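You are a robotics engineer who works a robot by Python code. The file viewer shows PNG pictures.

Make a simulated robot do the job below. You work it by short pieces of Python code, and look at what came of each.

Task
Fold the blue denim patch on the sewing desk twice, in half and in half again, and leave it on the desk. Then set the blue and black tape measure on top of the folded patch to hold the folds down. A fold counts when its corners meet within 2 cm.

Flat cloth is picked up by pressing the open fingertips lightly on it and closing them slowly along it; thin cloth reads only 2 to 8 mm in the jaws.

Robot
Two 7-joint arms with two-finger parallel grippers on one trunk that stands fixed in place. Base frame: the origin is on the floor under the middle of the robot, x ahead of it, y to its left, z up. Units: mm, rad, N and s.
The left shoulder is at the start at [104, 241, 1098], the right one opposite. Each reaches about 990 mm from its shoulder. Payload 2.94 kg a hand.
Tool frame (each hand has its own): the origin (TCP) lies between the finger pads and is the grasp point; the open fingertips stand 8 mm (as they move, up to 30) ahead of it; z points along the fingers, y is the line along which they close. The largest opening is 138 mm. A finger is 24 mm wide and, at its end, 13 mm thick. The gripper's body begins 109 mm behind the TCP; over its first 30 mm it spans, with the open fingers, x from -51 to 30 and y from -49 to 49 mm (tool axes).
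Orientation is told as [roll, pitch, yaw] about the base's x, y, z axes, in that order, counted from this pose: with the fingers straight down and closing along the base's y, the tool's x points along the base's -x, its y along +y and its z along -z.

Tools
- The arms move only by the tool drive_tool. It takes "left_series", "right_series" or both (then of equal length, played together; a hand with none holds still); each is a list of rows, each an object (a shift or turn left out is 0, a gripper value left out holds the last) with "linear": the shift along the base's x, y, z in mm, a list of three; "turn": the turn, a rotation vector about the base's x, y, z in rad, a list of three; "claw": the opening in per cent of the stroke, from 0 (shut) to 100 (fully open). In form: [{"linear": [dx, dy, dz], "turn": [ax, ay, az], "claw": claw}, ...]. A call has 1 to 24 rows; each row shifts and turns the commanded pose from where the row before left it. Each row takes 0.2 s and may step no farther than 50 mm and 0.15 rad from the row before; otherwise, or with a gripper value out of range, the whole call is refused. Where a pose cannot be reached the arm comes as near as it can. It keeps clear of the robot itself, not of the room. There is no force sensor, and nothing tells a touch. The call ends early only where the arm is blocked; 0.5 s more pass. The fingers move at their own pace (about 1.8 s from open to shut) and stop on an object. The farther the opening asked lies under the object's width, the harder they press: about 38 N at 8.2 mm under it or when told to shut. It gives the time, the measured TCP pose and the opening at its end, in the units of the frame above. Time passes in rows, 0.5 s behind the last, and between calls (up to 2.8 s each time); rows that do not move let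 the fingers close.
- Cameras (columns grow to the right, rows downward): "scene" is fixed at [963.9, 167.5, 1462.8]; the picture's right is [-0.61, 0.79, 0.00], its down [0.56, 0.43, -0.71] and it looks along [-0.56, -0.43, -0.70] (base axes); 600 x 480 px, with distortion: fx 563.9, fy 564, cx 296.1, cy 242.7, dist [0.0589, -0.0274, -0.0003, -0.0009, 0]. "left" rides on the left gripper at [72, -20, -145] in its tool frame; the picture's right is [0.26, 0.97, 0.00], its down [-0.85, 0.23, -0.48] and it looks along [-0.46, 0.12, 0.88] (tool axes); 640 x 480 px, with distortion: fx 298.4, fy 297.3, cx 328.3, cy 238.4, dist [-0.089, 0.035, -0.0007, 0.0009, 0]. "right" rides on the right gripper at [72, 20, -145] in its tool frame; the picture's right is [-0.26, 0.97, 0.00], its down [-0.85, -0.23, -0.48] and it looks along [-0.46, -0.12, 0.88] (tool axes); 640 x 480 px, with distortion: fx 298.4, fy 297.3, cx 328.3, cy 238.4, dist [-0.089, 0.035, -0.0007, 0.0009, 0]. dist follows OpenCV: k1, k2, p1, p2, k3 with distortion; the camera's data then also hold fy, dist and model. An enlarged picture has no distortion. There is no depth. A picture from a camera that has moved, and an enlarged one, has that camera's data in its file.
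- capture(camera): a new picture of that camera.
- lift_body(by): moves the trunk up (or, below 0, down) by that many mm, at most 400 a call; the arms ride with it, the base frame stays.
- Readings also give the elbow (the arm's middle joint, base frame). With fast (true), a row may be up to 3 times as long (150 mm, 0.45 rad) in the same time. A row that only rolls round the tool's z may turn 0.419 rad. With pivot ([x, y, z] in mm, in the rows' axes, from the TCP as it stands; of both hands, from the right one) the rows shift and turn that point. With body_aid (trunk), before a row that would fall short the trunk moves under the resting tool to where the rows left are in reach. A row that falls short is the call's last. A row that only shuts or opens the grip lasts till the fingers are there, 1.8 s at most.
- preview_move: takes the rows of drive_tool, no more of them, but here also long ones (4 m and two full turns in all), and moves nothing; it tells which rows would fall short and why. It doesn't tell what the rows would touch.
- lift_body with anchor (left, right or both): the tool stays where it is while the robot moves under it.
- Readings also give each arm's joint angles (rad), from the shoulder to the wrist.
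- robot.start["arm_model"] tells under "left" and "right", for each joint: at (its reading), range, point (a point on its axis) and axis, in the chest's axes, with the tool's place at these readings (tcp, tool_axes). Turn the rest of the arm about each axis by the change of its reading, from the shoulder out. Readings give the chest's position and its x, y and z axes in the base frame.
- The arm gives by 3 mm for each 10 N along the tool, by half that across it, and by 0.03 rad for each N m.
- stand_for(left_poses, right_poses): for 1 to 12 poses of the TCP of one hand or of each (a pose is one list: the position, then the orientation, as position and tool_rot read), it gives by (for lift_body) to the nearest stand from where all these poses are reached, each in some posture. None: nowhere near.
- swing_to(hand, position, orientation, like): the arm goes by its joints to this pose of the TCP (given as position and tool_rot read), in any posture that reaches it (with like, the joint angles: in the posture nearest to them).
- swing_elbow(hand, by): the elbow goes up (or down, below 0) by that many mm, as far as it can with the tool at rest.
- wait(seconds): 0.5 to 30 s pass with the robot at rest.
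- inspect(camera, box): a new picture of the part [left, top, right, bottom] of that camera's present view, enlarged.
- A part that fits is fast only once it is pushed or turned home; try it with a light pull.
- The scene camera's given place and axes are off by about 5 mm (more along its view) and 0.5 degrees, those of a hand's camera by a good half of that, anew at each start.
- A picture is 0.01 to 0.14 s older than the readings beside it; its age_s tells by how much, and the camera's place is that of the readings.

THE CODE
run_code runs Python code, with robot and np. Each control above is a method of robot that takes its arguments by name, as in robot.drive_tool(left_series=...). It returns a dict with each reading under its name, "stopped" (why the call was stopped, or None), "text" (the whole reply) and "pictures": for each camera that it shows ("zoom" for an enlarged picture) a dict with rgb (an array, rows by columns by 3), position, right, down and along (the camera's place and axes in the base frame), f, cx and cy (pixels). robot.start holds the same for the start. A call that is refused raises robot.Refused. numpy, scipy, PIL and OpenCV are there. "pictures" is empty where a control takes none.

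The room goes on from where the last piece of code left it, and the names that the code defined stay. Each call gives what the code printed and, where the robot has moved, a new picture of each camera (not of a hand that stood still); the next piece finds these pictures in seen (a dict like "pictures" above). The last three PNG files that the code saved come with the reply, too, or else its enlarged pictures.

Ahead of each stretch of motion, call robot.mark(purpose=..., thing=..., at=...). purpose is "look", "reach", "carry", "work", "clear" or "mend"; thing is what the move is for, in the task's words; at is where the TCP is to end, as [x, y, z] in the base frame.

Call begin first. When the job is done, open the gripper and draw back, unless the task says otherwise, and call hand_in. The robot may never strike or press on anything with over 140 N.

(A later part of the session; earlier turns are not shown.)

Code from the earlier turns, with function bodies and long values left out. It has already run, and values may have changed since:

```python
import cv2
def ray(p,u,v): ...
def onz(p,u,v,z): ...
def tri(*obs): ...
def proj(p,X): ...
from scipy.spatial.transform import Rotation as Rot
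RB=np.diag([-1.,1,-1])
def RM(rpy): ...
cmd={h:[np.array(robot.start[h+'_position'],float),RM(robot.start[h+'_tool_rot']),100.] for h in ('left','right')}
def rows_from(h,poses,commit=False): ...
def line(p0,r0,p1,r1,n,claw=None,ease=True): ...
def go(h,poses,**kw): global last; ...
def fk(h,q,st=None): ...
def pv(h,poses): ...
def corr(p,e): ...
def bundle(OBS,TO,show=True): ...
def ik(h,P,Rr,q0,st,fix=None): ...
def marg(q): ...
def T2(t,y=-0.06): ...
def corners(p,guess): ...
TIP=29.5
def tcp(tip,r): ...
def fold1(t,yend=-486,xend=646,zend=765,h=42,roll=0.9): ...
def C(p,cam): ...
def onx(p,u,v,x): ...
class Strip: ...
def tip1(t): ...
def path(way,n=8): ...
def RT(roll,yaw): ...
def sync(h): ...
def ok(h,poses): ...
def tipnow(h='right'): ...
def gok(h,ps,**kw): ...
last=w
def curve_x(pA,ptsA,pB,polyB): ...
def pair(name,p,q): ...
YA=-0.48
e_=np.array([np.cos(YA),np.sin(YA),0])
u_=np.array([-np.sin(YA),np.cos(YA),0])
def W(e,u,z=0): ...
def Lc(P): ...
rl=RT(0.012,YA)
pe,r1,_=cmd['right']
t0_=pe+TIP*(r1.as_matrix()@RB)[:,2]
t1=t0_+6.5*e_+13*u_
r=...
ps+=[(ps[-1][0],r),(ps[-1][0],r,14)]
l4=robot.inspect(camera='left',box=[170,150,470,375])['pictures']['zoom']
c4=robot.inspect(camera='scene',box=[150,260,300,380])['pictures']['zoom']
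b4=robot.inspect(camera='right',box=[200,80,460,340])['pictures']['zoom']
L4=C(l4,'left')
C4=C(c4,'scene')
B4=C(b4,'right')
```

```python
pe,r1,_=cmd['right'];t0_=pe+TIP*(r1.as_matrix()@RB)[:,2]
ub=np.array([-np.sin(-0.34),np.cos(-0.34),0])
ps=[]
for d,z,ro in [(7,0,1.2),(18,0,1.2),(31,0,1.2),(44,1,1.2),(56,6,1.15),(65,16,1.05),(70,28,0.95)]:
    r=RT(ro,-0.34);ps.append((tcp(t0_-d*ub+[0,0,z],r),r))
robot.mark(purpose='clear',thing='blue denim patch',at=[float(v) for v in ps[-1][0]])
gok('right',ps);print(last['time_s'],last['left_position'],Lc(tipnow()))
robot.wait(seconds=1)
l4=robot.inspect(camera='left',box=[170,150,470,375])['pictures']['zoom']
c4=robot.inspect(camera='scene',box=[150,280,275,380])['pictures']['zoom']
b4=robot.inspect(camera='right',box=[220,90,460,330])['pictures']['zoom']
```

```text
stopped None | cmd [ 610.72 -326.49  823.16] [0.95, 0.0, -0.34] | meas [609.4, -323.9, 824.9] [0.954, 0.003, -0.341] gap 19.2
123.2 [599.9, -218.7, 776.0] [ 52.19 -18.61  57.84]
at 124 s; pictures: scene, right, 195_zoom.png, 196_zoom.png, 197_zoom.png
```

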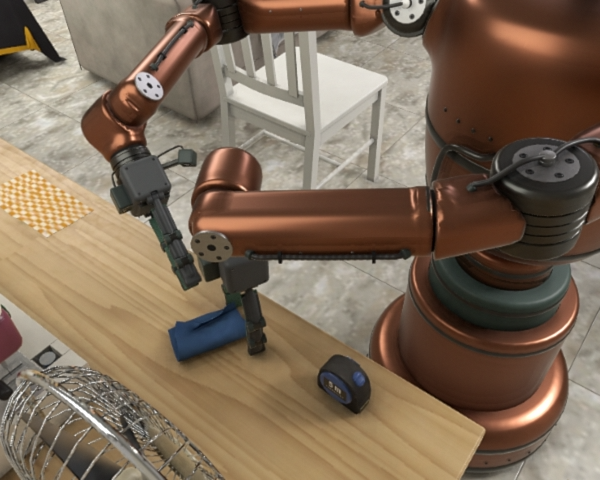

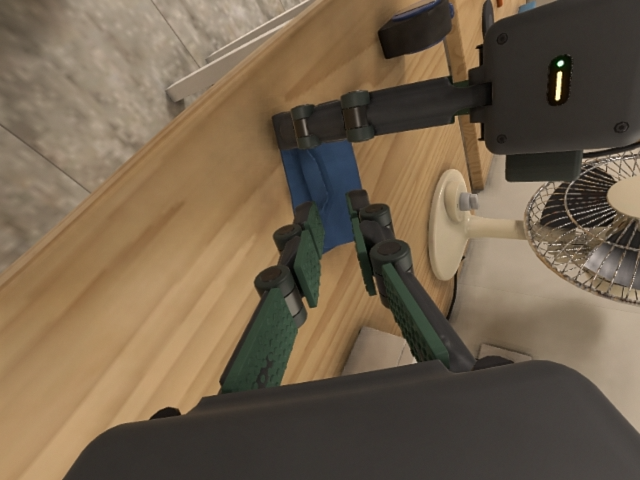

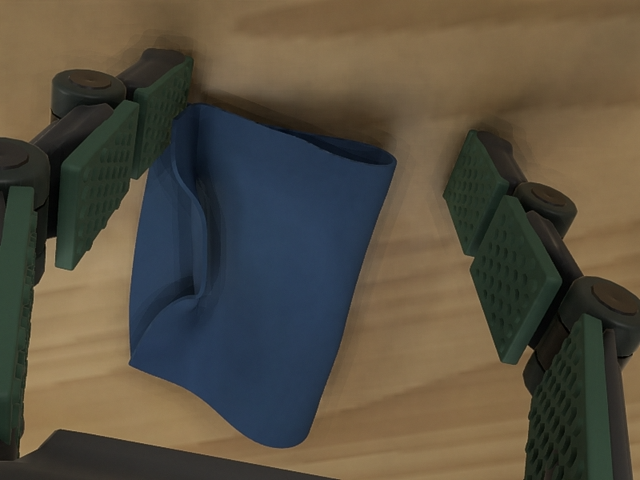

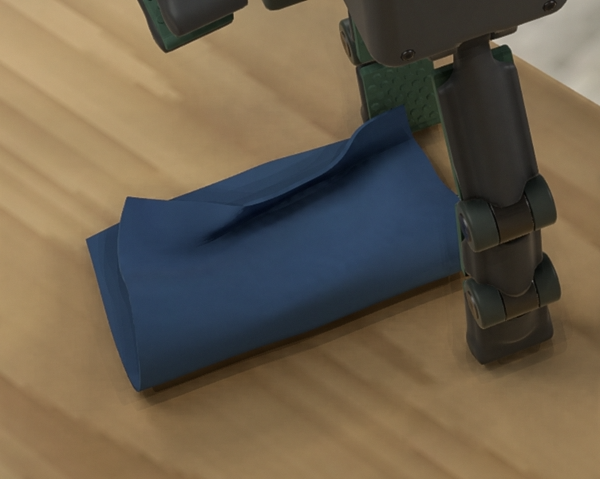

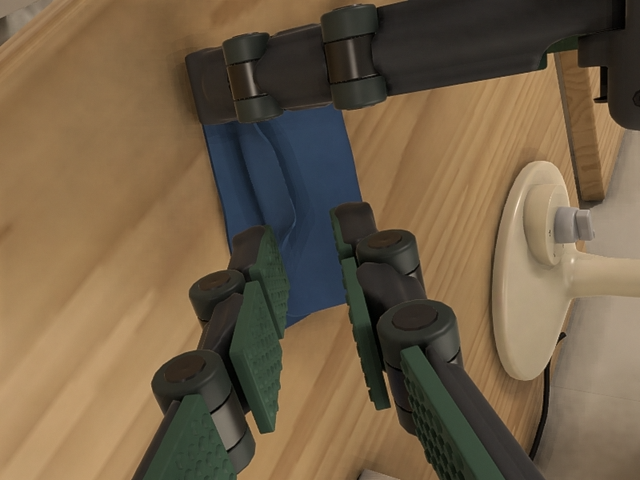

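```python
L4=C(l4,'left');C4=C(c4,'scene');B4=C(b4,'right')
for nme,ob in [('B',[(L4,173,122),(C4,403,106)]),('Bcrease',[(L4,200,104),(C4,412,138)]),('C',[(L4,129,365),(C4,127,197)]),('hem kink',[(L4,199,297),(C4,243,207)])]:
    X,er=tri(*ob);print(nme,Lc(X),er)
def curve_l(pA,ptsA,pB,polyB):
    poly=np.array(polyB,float);dense=np.vstack([np.linspace(poly[i],poly[i+1],40) for i in range(len(poly)-1)])
    for q in ptsA:
        best=min(((tri((pA,*q),(pB,*d))) for d in dense),key=lambda t:t[1][0]);print(q,Lc(best[0]),best[1])
print('hem edge');curve_l(L4,[(176,170),(195,200),(205,230),(204,270),(165,312),(142,335)],C4,[(403,106),(370,122),(350,142),(340,162),(310,180),(270,198),(243,207),(190,201),(127,197)])
print('D',Lc(onz(C4,86,239,752)),'fold',[Lc(onz(L4,*q,761)) for q in [(396,162),(350,290),(305,442)]])
print('crease',[Lc(onz(B4,*q,755)) for q in [(238,127),(248,180),(262,222)]])
```

```text
B [-0.92  2.68 16.67] [1.1, 1.1]
Bcrease [-1.88  6.74  3.39] [0.5, 0.5]
C [91.95  0.35 17.5 ] [1.0, 1.0]
hem kink [59.26 18.35 14.68] [0.6, 0.6]
hem edge
(176, 170) [26.97  1.14 -5.25] [0.0, 0.0]
(195, 200) [29.22 10.2   6.39] [0.0, 0.0]
(205, 230) [36.18 15.35 11.15] [0.0, 0.0]
(204, 270) [50.41 17.59 12.47] [0.0, 0.0]
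(165, 312) [72.1   7.55 11.28] [0.0, 0.0]
(142, 335) [83.81  1.28 11.87] [0.0, 0.0]
D [107.2   -0.23   2.  ] fold [array([-1.84, 65.62, 11.  ]), array([46.96, 65.24, 11.  ]), array([122.71,  68.24,  11.  ])]
crease [array([15.55, 13.23,  5.  ]), array([36.94, 12.22,  5.  ]), array([56.04, 15.05,  5.  ])]
at 124 s; pictures: none, as the robot has not moved
```

```python
pl,rl,_=cmd['left']
ps=[(W(0,48,30),rl),(W(0,45,42),rl),(W(-2,45,68),rl),(W(-8,52,100),rl)]
pw=np.array([575,10,925.]);rw=RM([0,0,0.9])
ps+=line(ps[-1][0],rl,pw,rw,12)
for i,q in enumerate(ps[4:]): q[0][2]+=22*np.sin(np.pi*(i+1)/12)
robot.mark(purpose='clear',thing='blue denim patch',at=[float(v) for v in pw])
gok('left',ps)
t0_=tipnow();n=8;ps=[];t1=W(48,19,30)
for i in range(1,n+1):
    t=i/n;s=0.6*t+0.4*(3*t*t-2*t**3)
    r=RT(0.95+(0.07-0.95)*s,-0.34+(YA+0.34)*s)
    ps.append((tcp(t0_+(t1-t0_)*s+[0,0,6*np.sin(np.pi*t)],r),r,17))
robot.mark(purpose='reach',thing='blue denim patch',at=[float(v) for v in ps[-1][0]])
gok('right',ps);print(Lc(tipnow()))
c4=robot.inspect(camera='scene',box=[150,280,275,380])['pictures']['zoom']
b4=robot.inspect(camera='right',box=[240,110,440,310])['pictures']['zoom']
```

```text
stopped None | cmd [575.  10. 925.] [0.0, 0.0, 0.9] | meas [573.9, 12.3, 923.4] [-0.006, -0.002, 0.901] gap 84.6
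stopped None | cmd [ 630.1  -267.74  809.43] [0.07, 0.0, -0.48] | meas [629.3, -267.5, 809.7] [0.068, -0.001, -0.481] gap 22.9
[47.21 18.79 30.27]
at 130 s; pictures: scene, right, left, 203_zoom.png, 204_zoom.png
```

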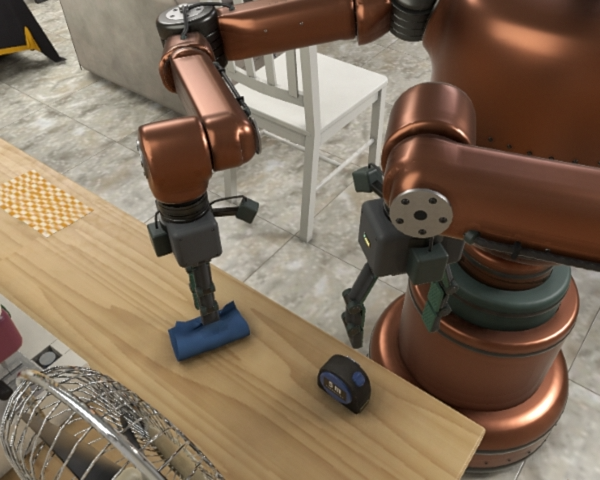

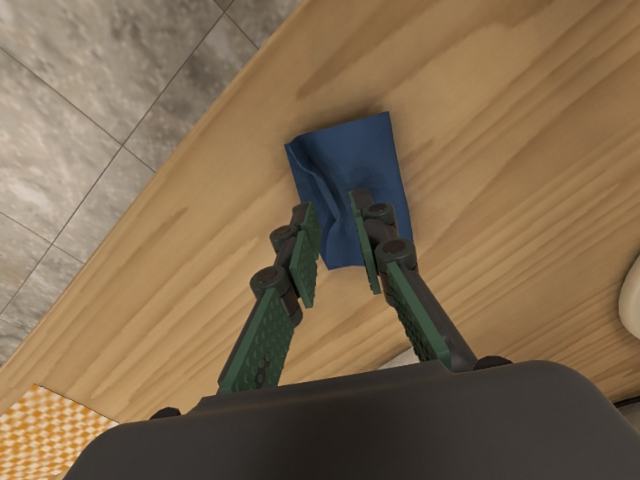

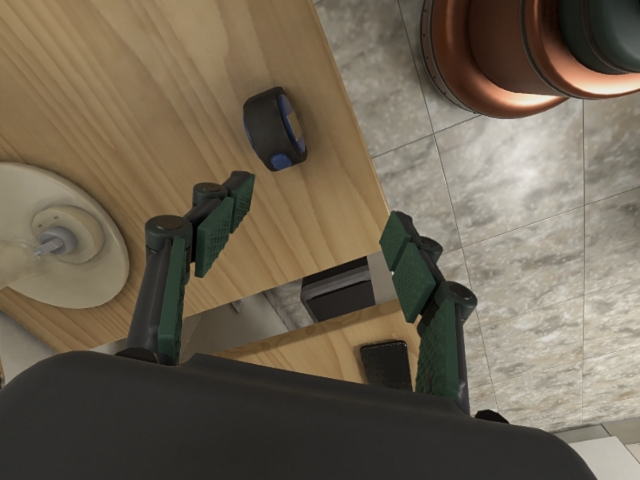

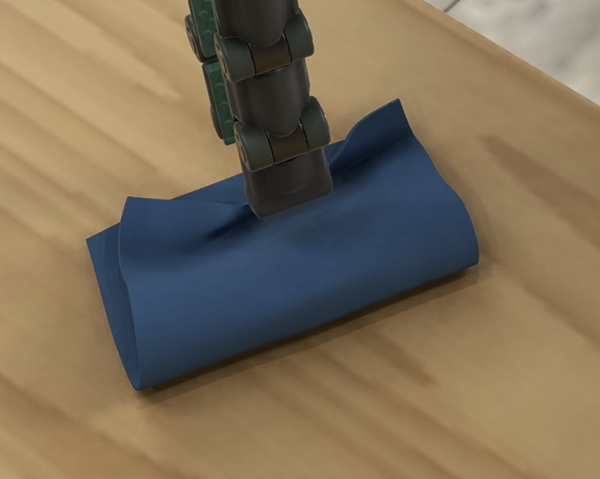

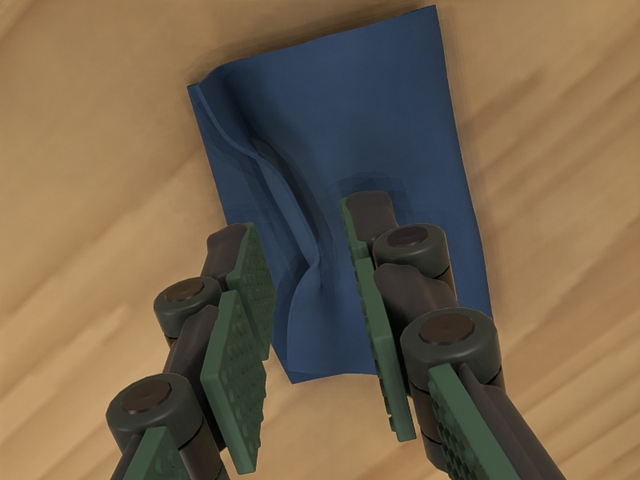

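```python
B4=C(b4,'right');C4=C(c4,'scene')
print('bottom edge',[Lc(onz(B4,*q,752)) for q in [(188,88),(208,160),(225,222),(275,350)]])
print('hem base',[Lc(onz(B4,*q,755)) for q in [(222,142),(250,180),(282,235),(298,265)]])
print('fold',[Lc(onz(B4,*q,761)) for q in [(435,5),(465,170),(492,315)]])
def pose_f(e,uface,z,gap,roll,side,yaw=None):
    # side -1: the -u pad's inner tip edge at (e,uface,z); +1: the +u pad's
    r=RT(roll,YA if yaw is None else yaw);M=r.as_matrix()@RB
    return W(e,uface,z)-TIP*M[:,2]-side*gap/2*M[:,1],r
ps=[pose_f(48,7.5,z,23,0.07,-1) for z in (18,8,2,-1)]
robot.mark(purpose='work',thing='blue denim patch',at=[float(v) for v in ps[-1][0]])
gok('right',ps);print(Lc(tipnow()))
b5=robot.inspect(camera='right',box=[240,110,440,310])['pictures']['zoom']
ps=[(*pose_f(48,7.5,-1,g,ro,-1),g/1.38+0.3) for g,ro in [(26.8,0.063),(30.6,0.057),(34.4,0.05)]]
gok('right',ps);print(Lc(tipnow()),last['time_s'])
c4=robot.inspect(camera='scene',box=[150,280,275,380])['pictures']['zoom']
b4=robot.inspect(camera='right',box=[240,110,440,310])['pictures']['zoom']
```

```text
bottom edge [array([ 1.46, -0.58,  2.  ]), array([22.62, -1.83,  2.  ]), array([42.59, -3.07,  2.  ]), array([91.57, -1.17,  2.  ])]
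hem base [array([18.02,  4.13,  5.  ]), array([31.13,  8.54,  5.  ]), array([50.7 , 12.86,  5.  ]), array([61.95, 14.92,  5.  ])]
fold [array([-1.81, 69.26, 11.  ]), array([44.43, 70.  , 11.  ]), array([94.98, 71.01, 11.  ])]
stopped None | cmd [ 630.08 -267.77  779.23] [0.07, 0.0, -0.48] | meas [629.4, -267.6, 782.2] [0.067, -0.001, -0.48] gap 22.9
[47.35 18.72  2.77]
stopped None | cmd [ 632.99 -262.18  779.32] [0.05, 0.0, -0.48] | meas [633.2, -262.1, 783.0] [0.046, 0.003, -0.48] gap 34.3
[48.06 24.73  3.53] 132.1
at 132 s; pictures: scene, right, 208_zoom.png, 211_zoom.png, 212_zoom.png
```

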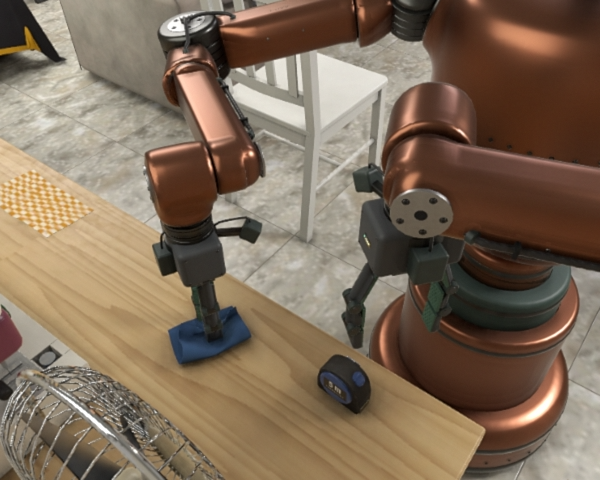

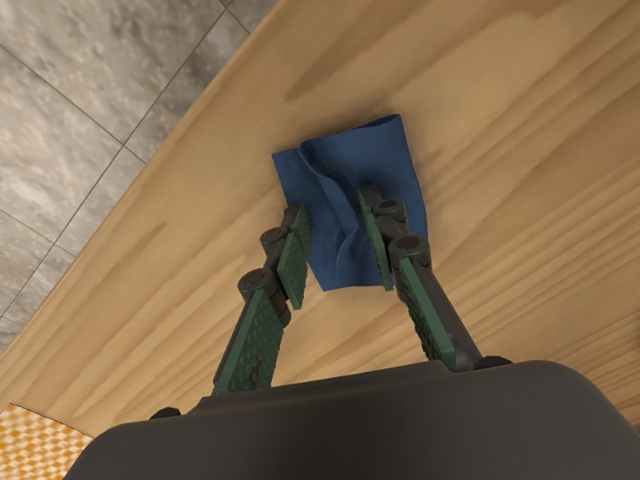

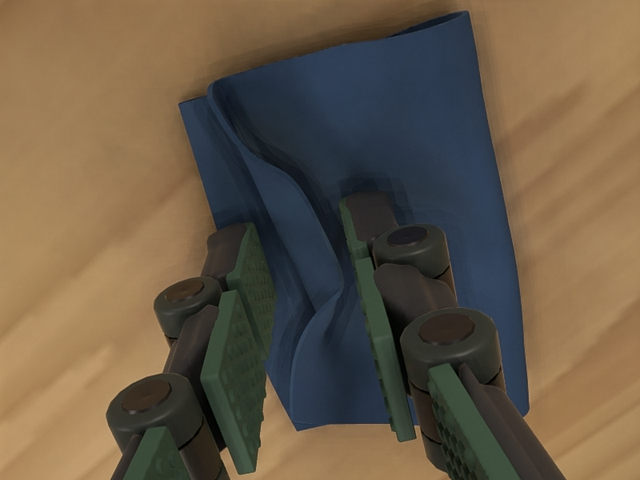

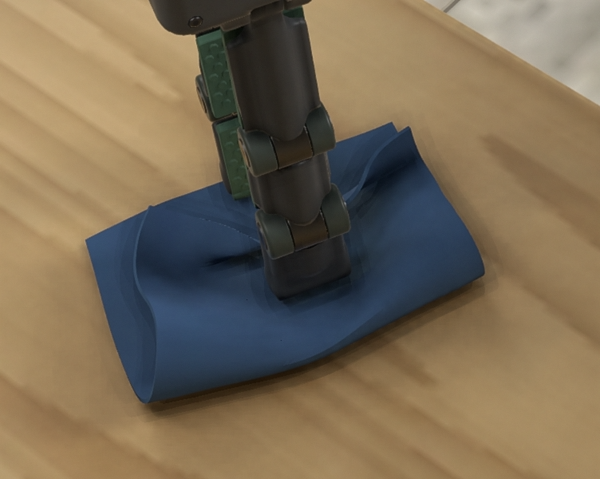

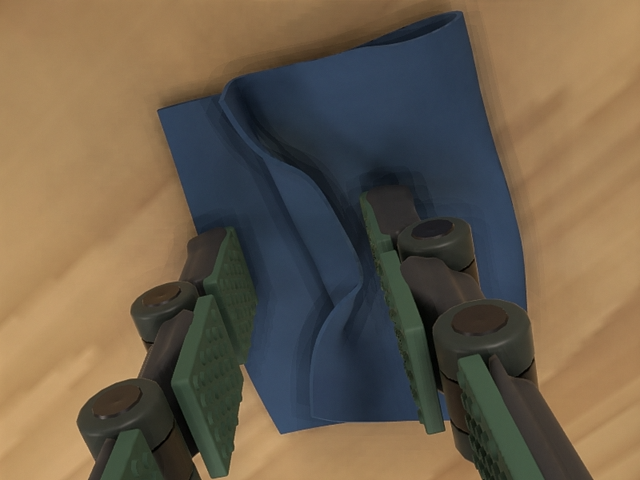

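```python
B4=C(b4,'right');C4=C(c4,'scene')
print('bottom edge',[Lc(onz(B4,*q,752)) for q in [(158,109),(193,232),(246,372),(281,433)]],Lc(onz(C4,85,240,752)),Lc(onz(C4,391,122,753)))
print('hem base',[Lc(onz(B4,*q,755)) for q in [(220,100),(255,155),(285,215),(310,262),(333,305)]])
print('fold',[Lc(onz(B4,*q,759)) for q in [(462,12),(485,115),(515,210),(526,300)]],[Lc(onz(C4,*q,755)) for q in [(148,402),(300,366),(482,275)]])
for nme,ob in [('B',[(B4,230,84),(C4,408,126)]),('C',[(B4,313,418),(C4,149,206)]),('kink',[(B4,362,280),(C4,262,240)])]:
    X,er=tri(*ob);print(nme,Lc(X),er)
```

```text
bottom edge [array([0.17, 0.26, 2.  ]), array([33.3 , -2.23,  2.  ]), array([80.11, -1.9 ,  2.  ]), array([105.1 ,   1.85,   2.  ])] [107.6    0.02   2.  ] [ 1.66 -2.4   3.  ]
hem base [array([ 1.83, 15.98,  5.  ]), array([17.11, 20.19,  5.  ]), array([34.59, 23.09,  5.  ]), array([49.5 , 25.94,  5.  ]), array([64.11, 28.77,  5.  ])]
fold [array([-2.26, 75.26,  9.  ]), array([22.25, 77.01,  9.  ]), array([48.71, 81.08,  9.  ]), array([75.97, 80.78,  9.  ])] [array([107.29,  69.54,   5.  ]), array([61.1 , 77.11,  5.  ]), array([-2.3 , 69.54,  5.  ])]
B [-1.12 19.69 23.72] [3.1, 3.1]
C [86.43 15.15 25.15] [1.0, 1.0]
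kink [56.   36.7  15.43] [2.6, 2.6]
at 132 s; pictures: none, as the robot has not moved
```

```python
ps=[pose_f(48,7.5,6,34.4,0.05,-1),pose_f(48,7.5,18,34.4,0.04,-1),(*pose_f(49,48,28,26,0.02,1),19),(*pose_f(51,60,29,14,0,1),10.5),pose_f(52,66,26,14,0,1)]
robot.mark(purpose='work',thing='blue denim patch',at=[float(v) for v in ps[-1][0]])
gok('right',ps);print(Lc(tipnow()),last['time_s'])
c4=robot.inspect(camera='scene',box=[150,280,275,380])['pictures']['zoom']
b4=robot.inspect(camera='right',box=[220,110,420,310])['pictures']['zoom']
```

```text
stopped None | cmd [ 653.07 -232.28  805.5 ] [0.0, 0.0, -0.48] | meas [654.1, -231.0, 807.1] [0.002, 0.004, -0.479] gap 14.4
[52.21 60.67 27.6 ] 134.3
at 134 s; pictures: scene, right, 216_zoom.png, 217_zoom.png
```

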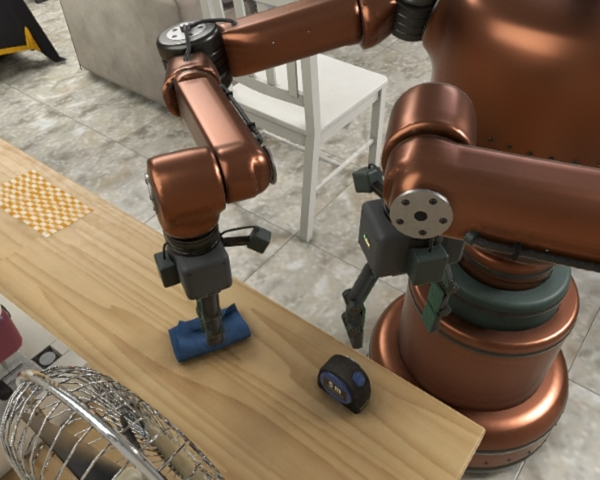

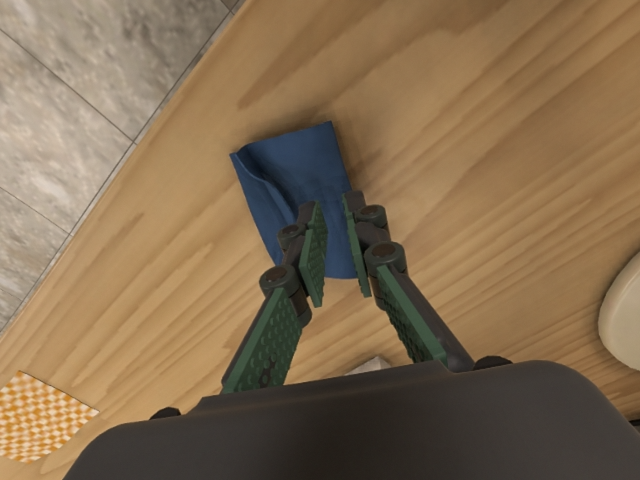

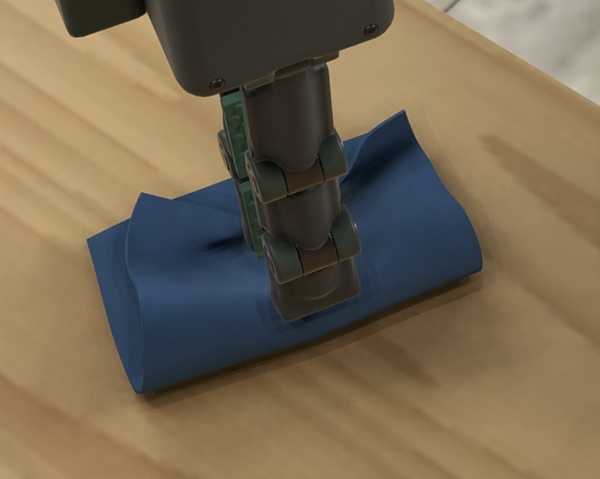

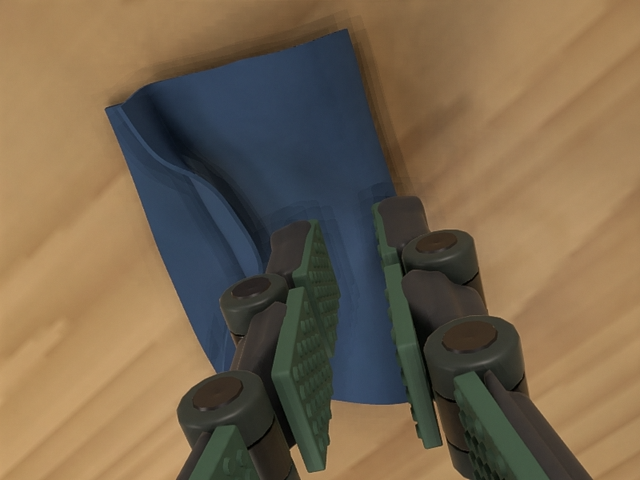

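```python
B4=C(b4,'right');C4=C(c4,'scene')
print('bottom edge',[Lc(onz(B4,*q,752)) for q in [(106,108),(150,230),(185,310),(220,375)]],Lc(onz(C4,86,240,752)))
print('hem base',[Lc(onz(B4,*q,755)) for q in [(122,106),(158,160),(200,210),(225,250),(245,275)]])
print('fold',[Lc(onz(B4,*q,760)) for q in [(347,29),(372,120),(395,192)]],[Lc(onz(C4,*q,755)) for q in [(140,393),(300,348),(481,272)]])
for nme,ob in [('B',[(B4,117,105),(C4,404,110)])]:
    X,er=tri(*ob);print(nme,Lc(X),er)
```

```text
bottom edge [array([ 0.14, -0.08,  2.  ]), array([38.01, -2.51,  2.  ]), array([67.2 , -2.39,  2.  ]), array([94.27, -0.09,  2.  ])] [107.31   0.16   2.  ]
hem base [array([0.48, 5.65, 5.  ]), array([17.5 ,  9.45,  5.  ]), array([35.1 , 15.76,  5.  ]), array([49.39, 18.55,  5.  ]), array([59.12, 21.72,  5.  ])]
fold [array([-2.69, 71.91, 10.  ]), array([21.68, 72.39, 10.  ]), array([43.39, 73.71, 10.  ])] [array([108.56,  65.39,   5.  ]), array([58.93, 70.87,  5.  ]), array([-2.44, 68.34,  5.  ])]
B [-1.1   9.4  20.51] [1.1, 1.1]
at 134 s; pictures: none, as the robot has not moved
```

```python
def tipf(g): return 30-(75-np.sqrt(75**2-((g-32)/2)**2))
def pose_f(e,uface,z,gap,roll,side,yaw=None):
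    r=RT(roll,YA if yaw is None else yaw);M=r.as_matrix()@RB
    return W(e,uface,z)-tipf(gap)*M[:,2]-side*gap/2*M[:,1],r
ps=[pose_f(52,uf,z,14.4,0,1) for uf,z in [(59,24),(58,19),(61,14.5),(64,10),(66,5),(66,-1)]]
robot.mark(purpose='work',thing='blue denim patch',at=[float(v) for v in ps[-1][0]])
gok('right',ps);print(Lc(tipnow()),last['time_s'])
c4=robot.inspect(camera='scene',box=[150,280,275,380])['pictures']['zoom']
b4=robot.inspect(camera='right',box=[200,110,420,330])['pictures']['zoom']
```

```text
stopped None | cmd [ 652.98 -232.46  778.48] [0.0, 0.0, -0.48] | meas [652.4, -232.4, 780.8] [0.002, 0.004, -0.479] gap 14.4
[51.34 58.64  1.3 ] 135.8
at 136 s; pictures: scene, right, 221_zoom.png, 222_zoom.png
```

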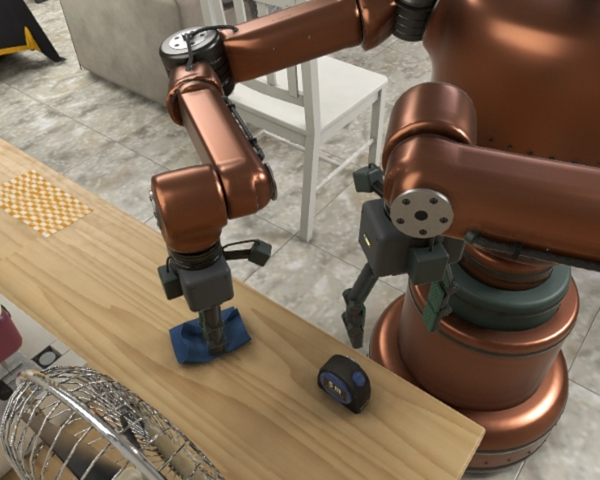

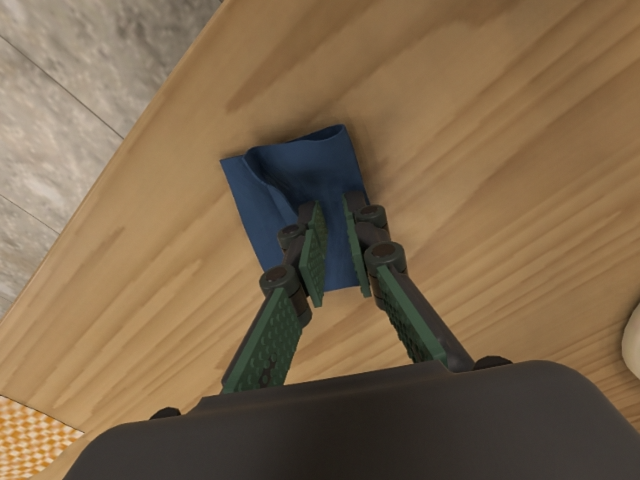

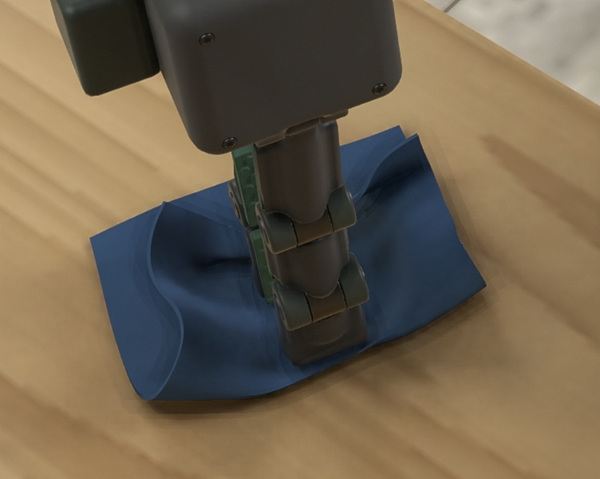

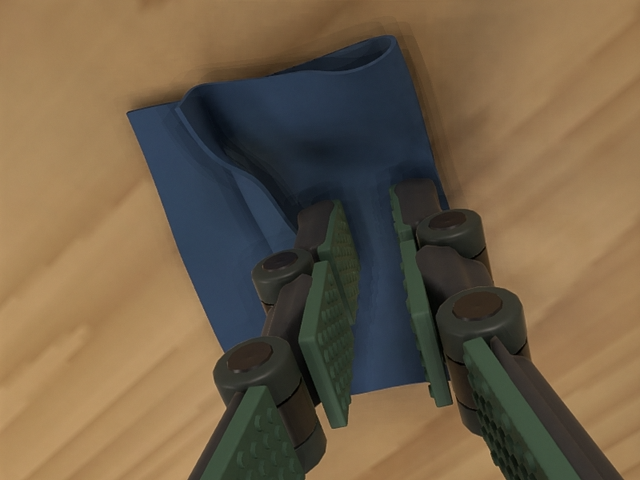

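```python
B4=C(b4,'right');C4=C(c4,'scene')
print('bottom edge',[Lc(onz(B4,*q,752)) for q in [(127,113),(170,230),(200,310),(220,355)]],Lc(onz(C4,90,238,752)))
print('hem base',[Lc(onz(B4,*q,755)) for q in [(180,107),(232,175),(255,220),(272,250)]])
print('hem edge',[Lc(onz(B4,*q,765)) for q in [(232,168),(262,190),(295,235)]])
print('fold',[Lc(onz(B4,*q,755)) for q in [(395,38),(425,120),(448,205)]],[Lc(onz(C4,*q,753)) for q in [(148,400),(245,398),(310,377),(420,325),(486,287)]])
gs=[22,31,40,49,58,66]
ps=[(*pose_f(52,66,-0.5,g,-1.2/g,1),g/1.38) for g in gs]
robot.mark(purpose='work',thing='blue denim patch',at=[float(v) for v in ps[-1][0]])
gok('right',ps);print(Lc(tipnow()),last['time_s'])
c4=robot.inspect(camera='scene',box=[150,280,275,380])['pictures']['zoom']
b4=robot.inspect(camera='right',box=[210,110,430,330])['pictures']['zoom']
```

```text
bottom edge [array([0.17, 0.68, 2.  ]), array([36.32, -2.08,  2.  ]), array([65.3 , -4.09,  2.  ]), array([83.71, -4.33,  2.  ])] [105.93  -0.06   2.  ]
hem base [array([ 2.15, 16.7 ,  5.  ]), array([24.09, 23.49,  5.  ]), array([39.03, 25.09,  5.  ]), array([49.73, 26.72,  5.  ])]
hem edge [array([19.59, 27.21, 15.  ]), array([27.64, 32.93, 15.  ]), array([42.86, 37.44, 15.  ])]
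fold [array([ 0.54, 77.73,  5.  ]), array([23.37, 80.55,  5.  ]), array([49.53, 81.57,  5.  ])] [array([106.97,  67.47,   3.  ]), array([79.9, 79.5,  3. ]), array([59.39, 80.86,  3.  ]), array([21.9 , 77.48,  3.  ]), array([-2.14, 72.99,  3.  ])]
stopped None | cmd [ 641.3  -254.88  778.14] [-0.018, -0.0, -0.48] | meas [642.2, -253.7, 781.9] [-0.013, 0.002, -0.482] gap 66.1
[52.19 34.6   2.4 ] 137.4
at 137 s; pictures: scene, right, 226_zoom.png, 227_zoom.png
```

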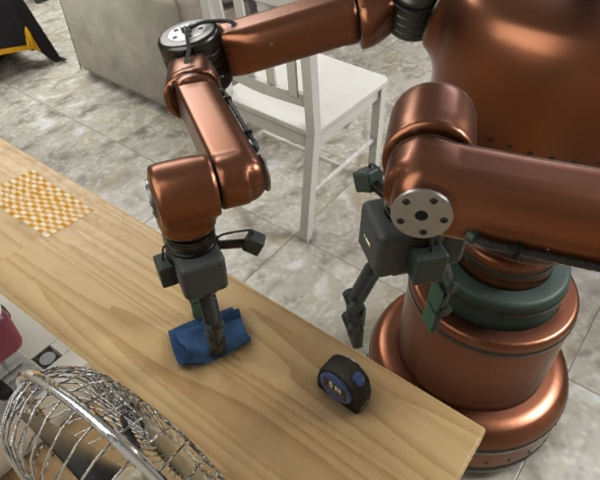

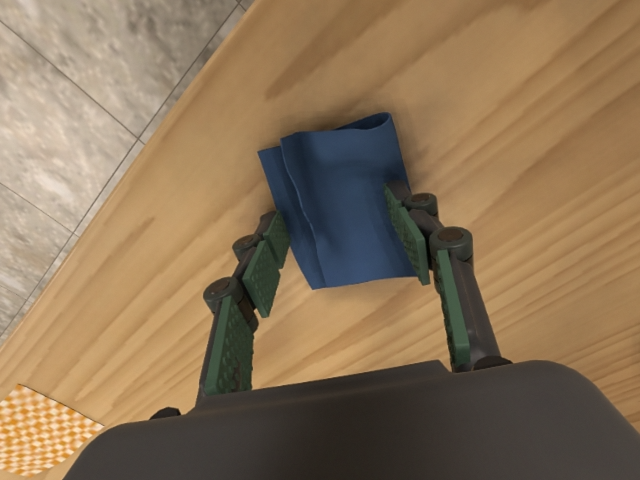

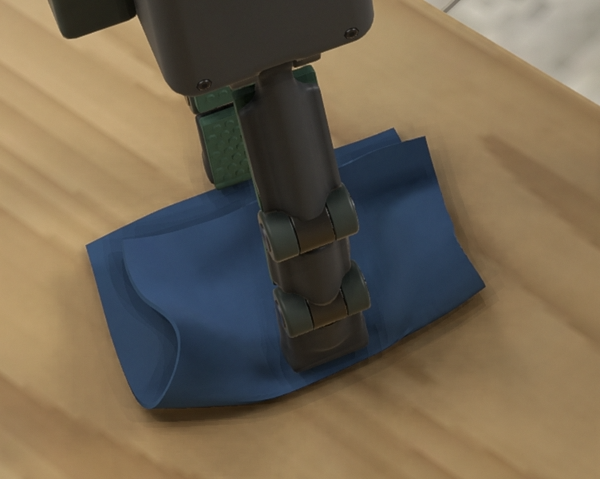

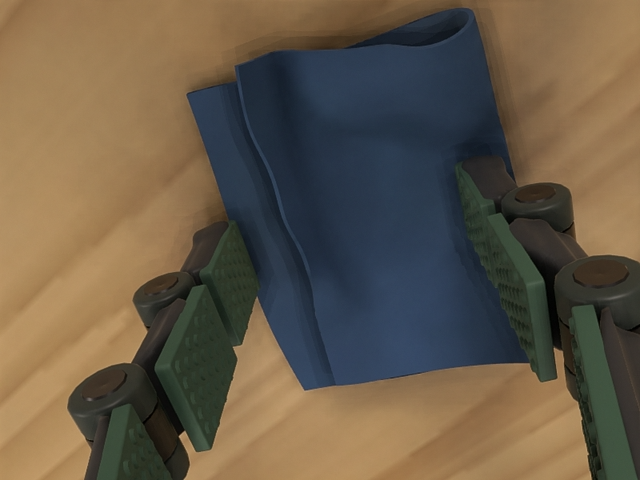

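```python
B4=C(b4,'right');C4=C(c4,'scene')
for nme,ob in [('A',[(B4,187,94),(C4,395,128)]),('D',[(B4,305,389),(C4,85,246)]),('B',[(B4,236,66),(C4,425,136)]),('C',[(B4,336,384),(C4,125,240)]),('kink',[(B4,308,270),(C4,253,199)])]:
    X,er=tri(*ob);print(nme,Lc(X),er)
pe,r1,_=cmd['right']
ps=[(pe+[0,0,9],r1),(pe+[0,0,24],r1),(pe+[0,0,42],r1)]
robot.mark(purpose='clear',thing='blue denim patch',at=[float(v) for v in ps[-1][0]])
gok('right',ps);print(Lc(tipnow()),last['time_s'])
c4=robot.inspect(camera='scene',box=[150,280,275,380])['pictures']['zoom']
b4=robot.inspect(camera='right',box=[230,100,430,300])['pictures']['zoom']
```

```text
A [1.29 3.12 5.49] [0.8, 0.8]
D [107.69   2.75   0.76] [1.2, 1.2]
B [-3.6  21.24 19.38] [0.8, 0.8]
C [96.56 17.71 16.34] [0.9, 0.9]
kink [54.78 21.07 17.81] [1.3, 1.3]
stopped None | cmd [ 641.3  -254.88  820.14] [-0.018, -0.0, -0.48] | meas [639.8, -255.5, 822.1] [-0.021, 0.001, -0.482] gap 65.4
[50.92 31.66 42.61] 138.6
at 139 s; pictures: scene, right, 231_zoom.png, 232_zoom.png
```

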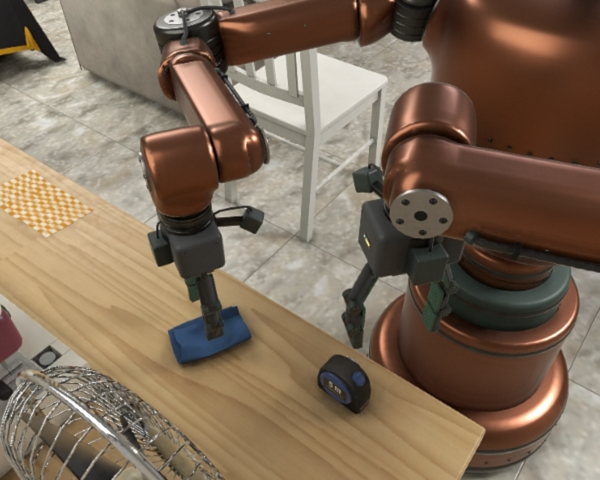

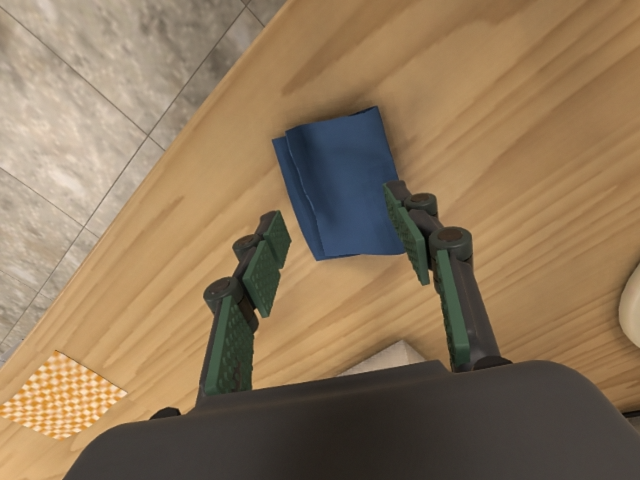

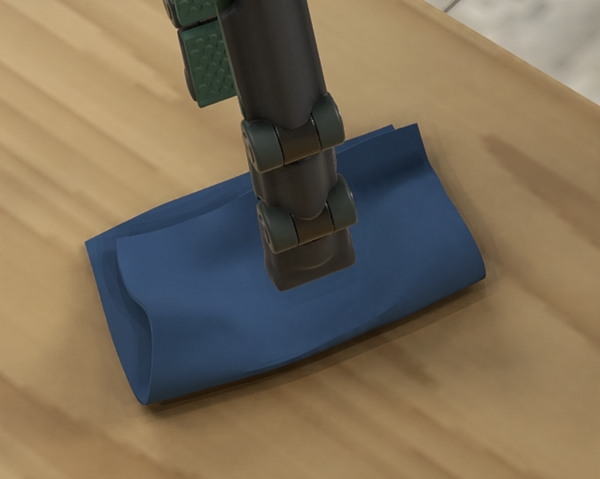

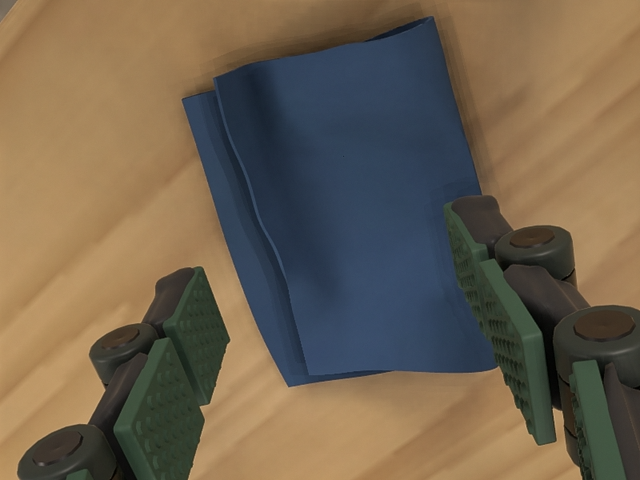

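```python
B4=C(b4,'right');C4=C(c4,'scene');X={}
for nme,ob in [('A',[(B4,182,99),(C4,391,124)]),('D',[(B4,289,386),(C4,84,242)]),('B',[(B4,215,77),(C4,416,123)]),('C',[(B4,309,374),(C4,117,239)])]:
    X[nme],er=tri(*ob);print(nme,Lc(X[nme]),er)
print(np.linalg.norm(X['A']-X['B']),np.linalg.norm(X['C']-X['D']))
print('fold',[Lc(onz(B4,*q,760)) for q in [(432,17),(458,110),(481,194)]],[Lc(onz(C4,*q,755)) for q in [(146,404),(270,372),(484,278)]])
print('top edge',[Lc(onz(B4,*q,765)) for q in [(215,77),(232,150),(262,225),(285,280),(309,374)]])
print('bottom edge',[Lc(onz(B4,*q,752)) for q in [(182,99),(205,170),(228,250),(255,325),(289,386)]])
```

```text
A [1.87 1.   5.63] [0.8, 0.8]
D [107.73   2.03   2.66] [0.8, 0.8]
B [-2.78 15.32 19.93] [0.8, 0.8]
C [98.58 12.75 12.45] [0.5, 0.5]
20.76218764441605 17.163347262758734
fold [array([-1.56, 75.8 , 10.  ]), array([24.43, 78.33, 10.  ]), array([50.73, 80.76, 10.  ])] [array([108.05,  69.97,   5.  ]), array([70.17, 75.22,  5.  ]), array([-2.44, 70.89,  5.  ])]
top edge [array([-2.99, 14.75, 15.  ]), array([17.32, 12.81, 15.  ]), array([41.39, 14.32, 15.  ]), array([60.81, 15.84, 15.  ]), array([96.6 , 13.69, 15.  ])]
bottom edge [array([1.61, 0.52, 2.  ]), array([23.65, -0.12,  2.  ]), array([50.94, -1.85,  2.  ]), array([80.07, -1.82,  2.  ]), array([107.45,   2.5 ,   2.  ])]
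at 139 s; pictures: none, as the robot has not moved
```

```python
s1_=robot.inspect(camera='scene',box=[160,318,225,370])['pictures']['zoom']
s2_=robot.inspect(camera='scene',box=[205,297,270,349])['pictures']['zoom']
r1_=robot.inspect(camera='right',box=[265,90,405,175])['pictures']['zoom']
r2_=robot.inspect(camera='right',box=[300,205,425,280])['pictures']['zoom']
def enh(p):
    g=p['rgb'][...,2].astype(float);g=cv2.GaussianBlur(g,(0,0),1.2);d=g-cv2.GaussianBlur(g,(0,0),7)
    return {'rgb':np.repeat(np.clip(128+d*22,0,255).astype(np.uint8)[...,None],3,2)}
pair('p1.png',s1_,s2_);pair('p2.png',r1_,r2_);pair('p3.png',enh(s1_),enh(b4))
print([p['rgb'].shape for p in (s1_,s2_,r1_,r2_)])
```

```text
[(479, 600, 3), (479, 600, 3), (480, 640, 3), (480, 640, 3)]
at 139 s; pictures: p1.png, p2.png, p3.png
```

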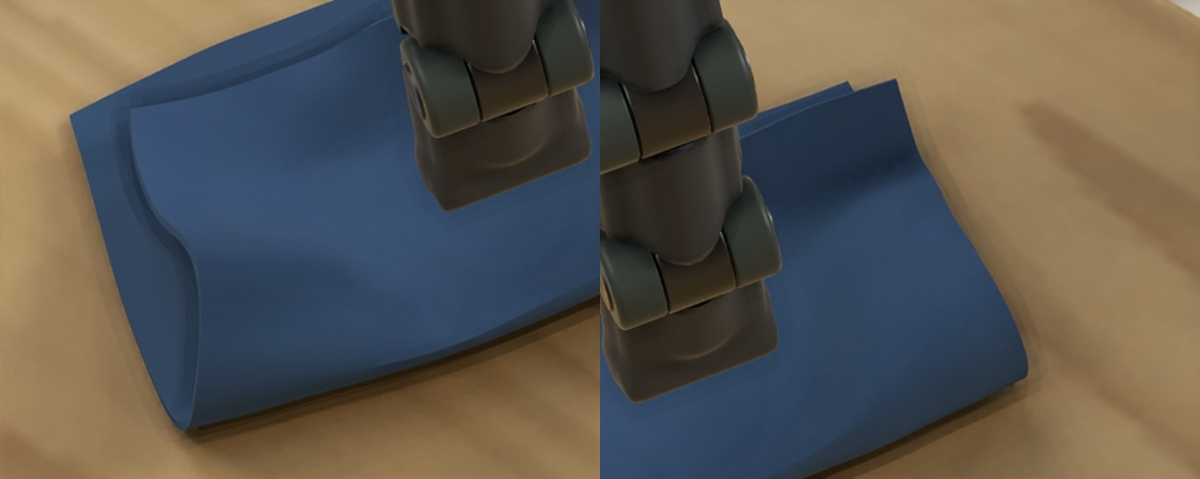

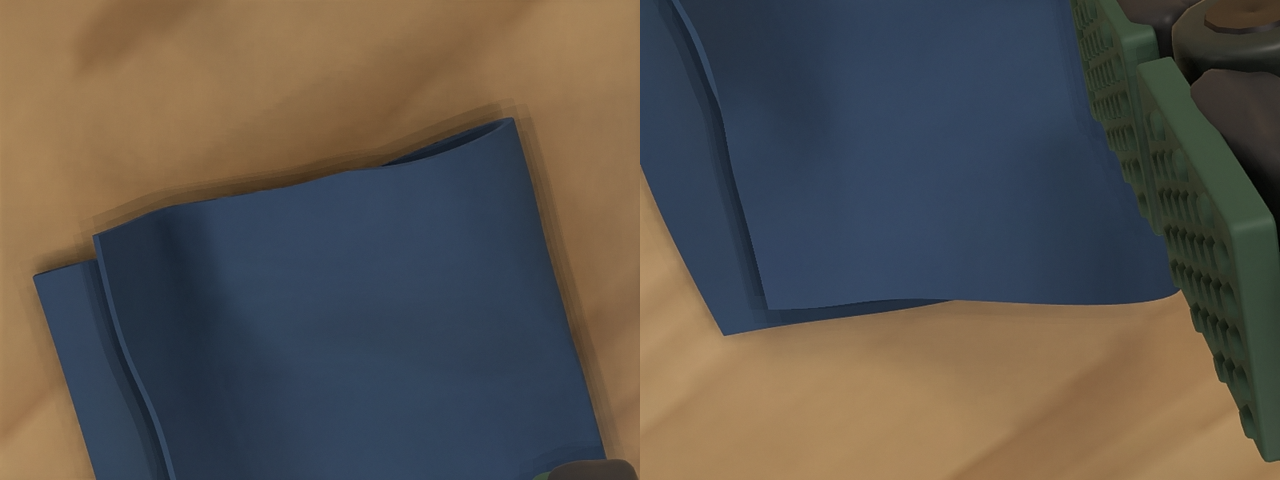

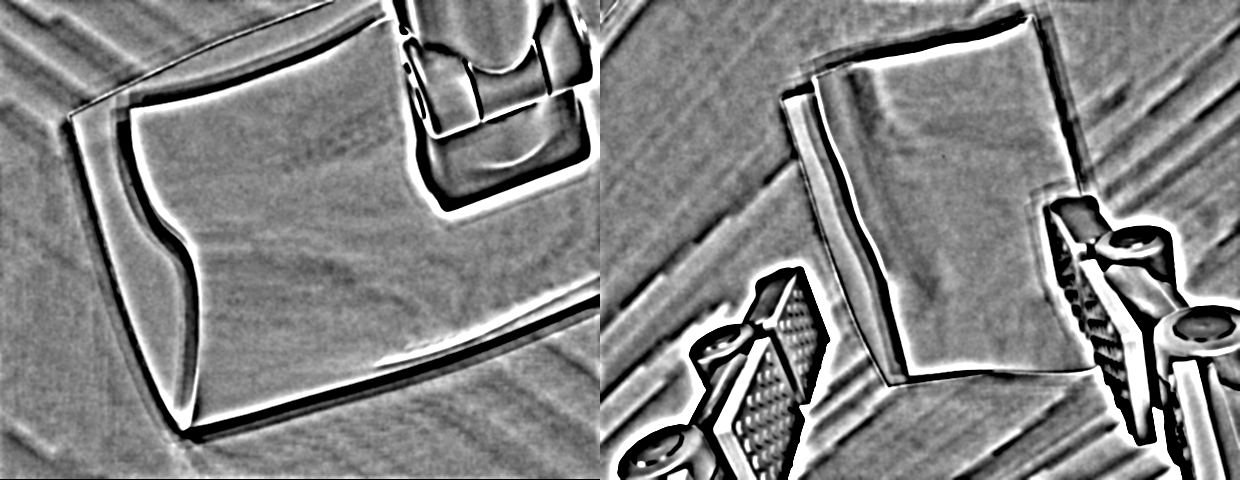

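```python
g=72
ps=[(*pose_f(40,67,38,g,0.01,1),g/1.38)]+[pose_f(e,uf,z,g,0.01,1) for e,uf,z in [(22,68,32),(13,68,24),(12,67,16),(12,65,9),(12,64,3),(12,64,-1),(12,64,-1),(12,64,10),(14,65,27)]]
robot.mark(purpose='work',thing='blue denim patch',at=[float(v) for v in ps[-3][0]])
ps+=[pose_f(e,uf,z,g,0.01,1) for e,uf,z in [(35,66,33),(65,66,34),(88,66,31),(94,66,24),(94,65.5,16),(94,64,9),(94,63,3),(94,63,-1)]]
gok('right',ps);print(Lc(tipnow()),last['time_s'])
c4=robot.inspect(camera='scene',box=[150,280,275,380])['pictures']['zoom']
b4=robot.inspect(camera='right',box=[200,40,440,280])['pictures']['zoom']
```

```text
stopped None | cmd [ 675.42 -280.3   775.92] [0.01, 0.0, -0.48] | meas [675.8, -279.7, 779.7] [0.014, -0.001, -0.48] gap 72.0
[94.09 27.85  0.2 ] 142.4
at 142 s; pictures: scene, right, 240_zoom.png, 241_zoom.png
```

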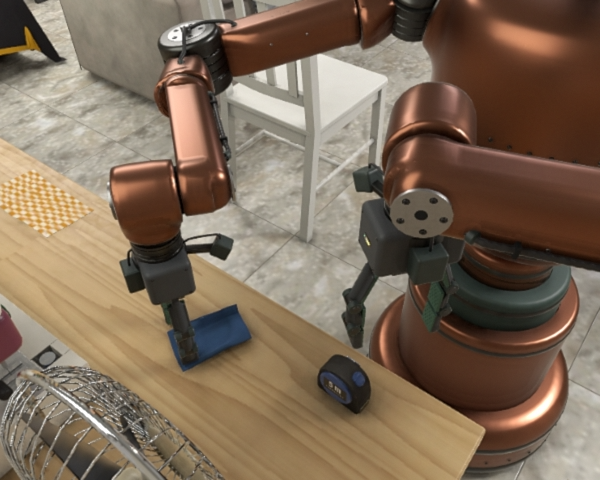

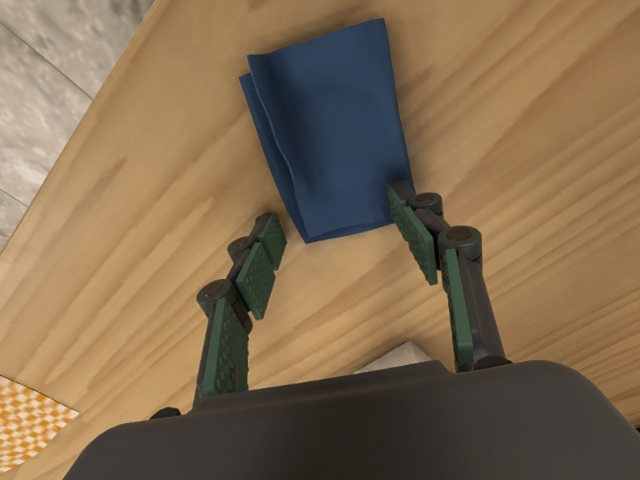

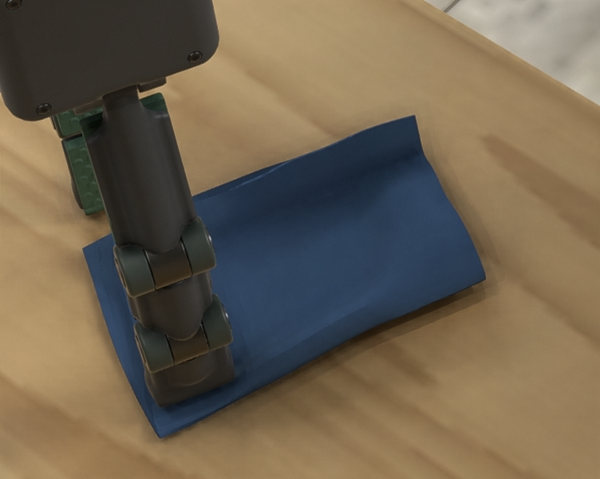

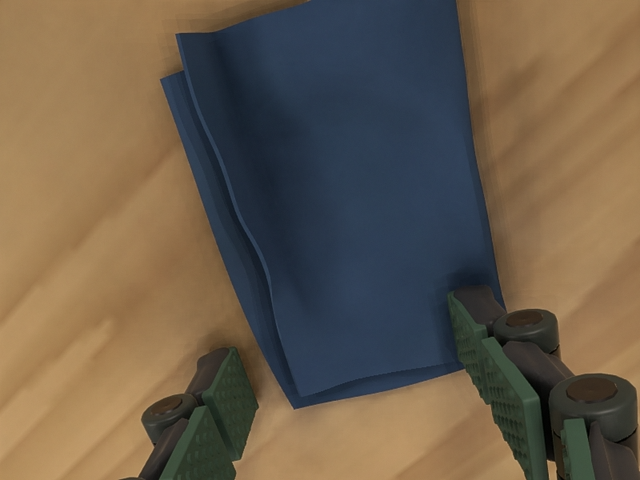

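```python
Y2=YA-np.pi/2
def pose2(e,u,ztip,gap,yaw=None):
    r=RT(0,Y2 if yaw is None else yaw);return W(e,u,ztip+tipf(gap)),r
pe,r1,_=cmd['right']
ps=[(pe+[0,0,10],r1),(pe+[0,0,26],r1)]
p1,r2=pose2(51.5,42,28,128)
n=12;p0=pe+[0,0,26]
for i in range(1,n+1):
    t=i/n;s=0.7*t+0.3*(3*t*t-2*t**3)
    ps.append((p0+(p1-p0)*s+[0,0,17*np.sin(np.pi*t**0.7)],Rot.from_rotvec((r2*r1.inv()).as_rotvec()*s)*r1,(72+(128-72)*min(1,t*1.2))/1.38))
print([round(q[0][2]-750-tipf(q[2]*1.38 if len(q)>2 else 72)) for q in ps])
robot.mark(purpose='reach',thing='blue denim patch',at=[float(v) for v in p1])
gok('right',ps);print(last['time_s'],last['right_joint angles'],Lc(last['right_position']))
c4=robot.inspect(camera='scene',box=[130,260,290,388])['pictures']['zoom']
b4=robot.inspect(camera='right',box=[190,110,510,350])['pictures']['zoom']
```

```text
[9, 25, 34, 38, 41, 42, 42, 42, 41, 39, 38, 36, 32, 28]
stopped None | cmd [ 644.77 -247.13  790.63] [0.0, 0.0, -2.051] | meas [644.9, -247.0, 792.3] [-0.006, 0.001, -2.052] gap 128.1
146.1 [1.009, 0.82, -0.602, 1.803, 1.204, -1.927, 2.991] [51.55 42.17 42.3 ]
at 146 s; pictures: scene, right, 245_zoom.png, 246_zoom.png
```

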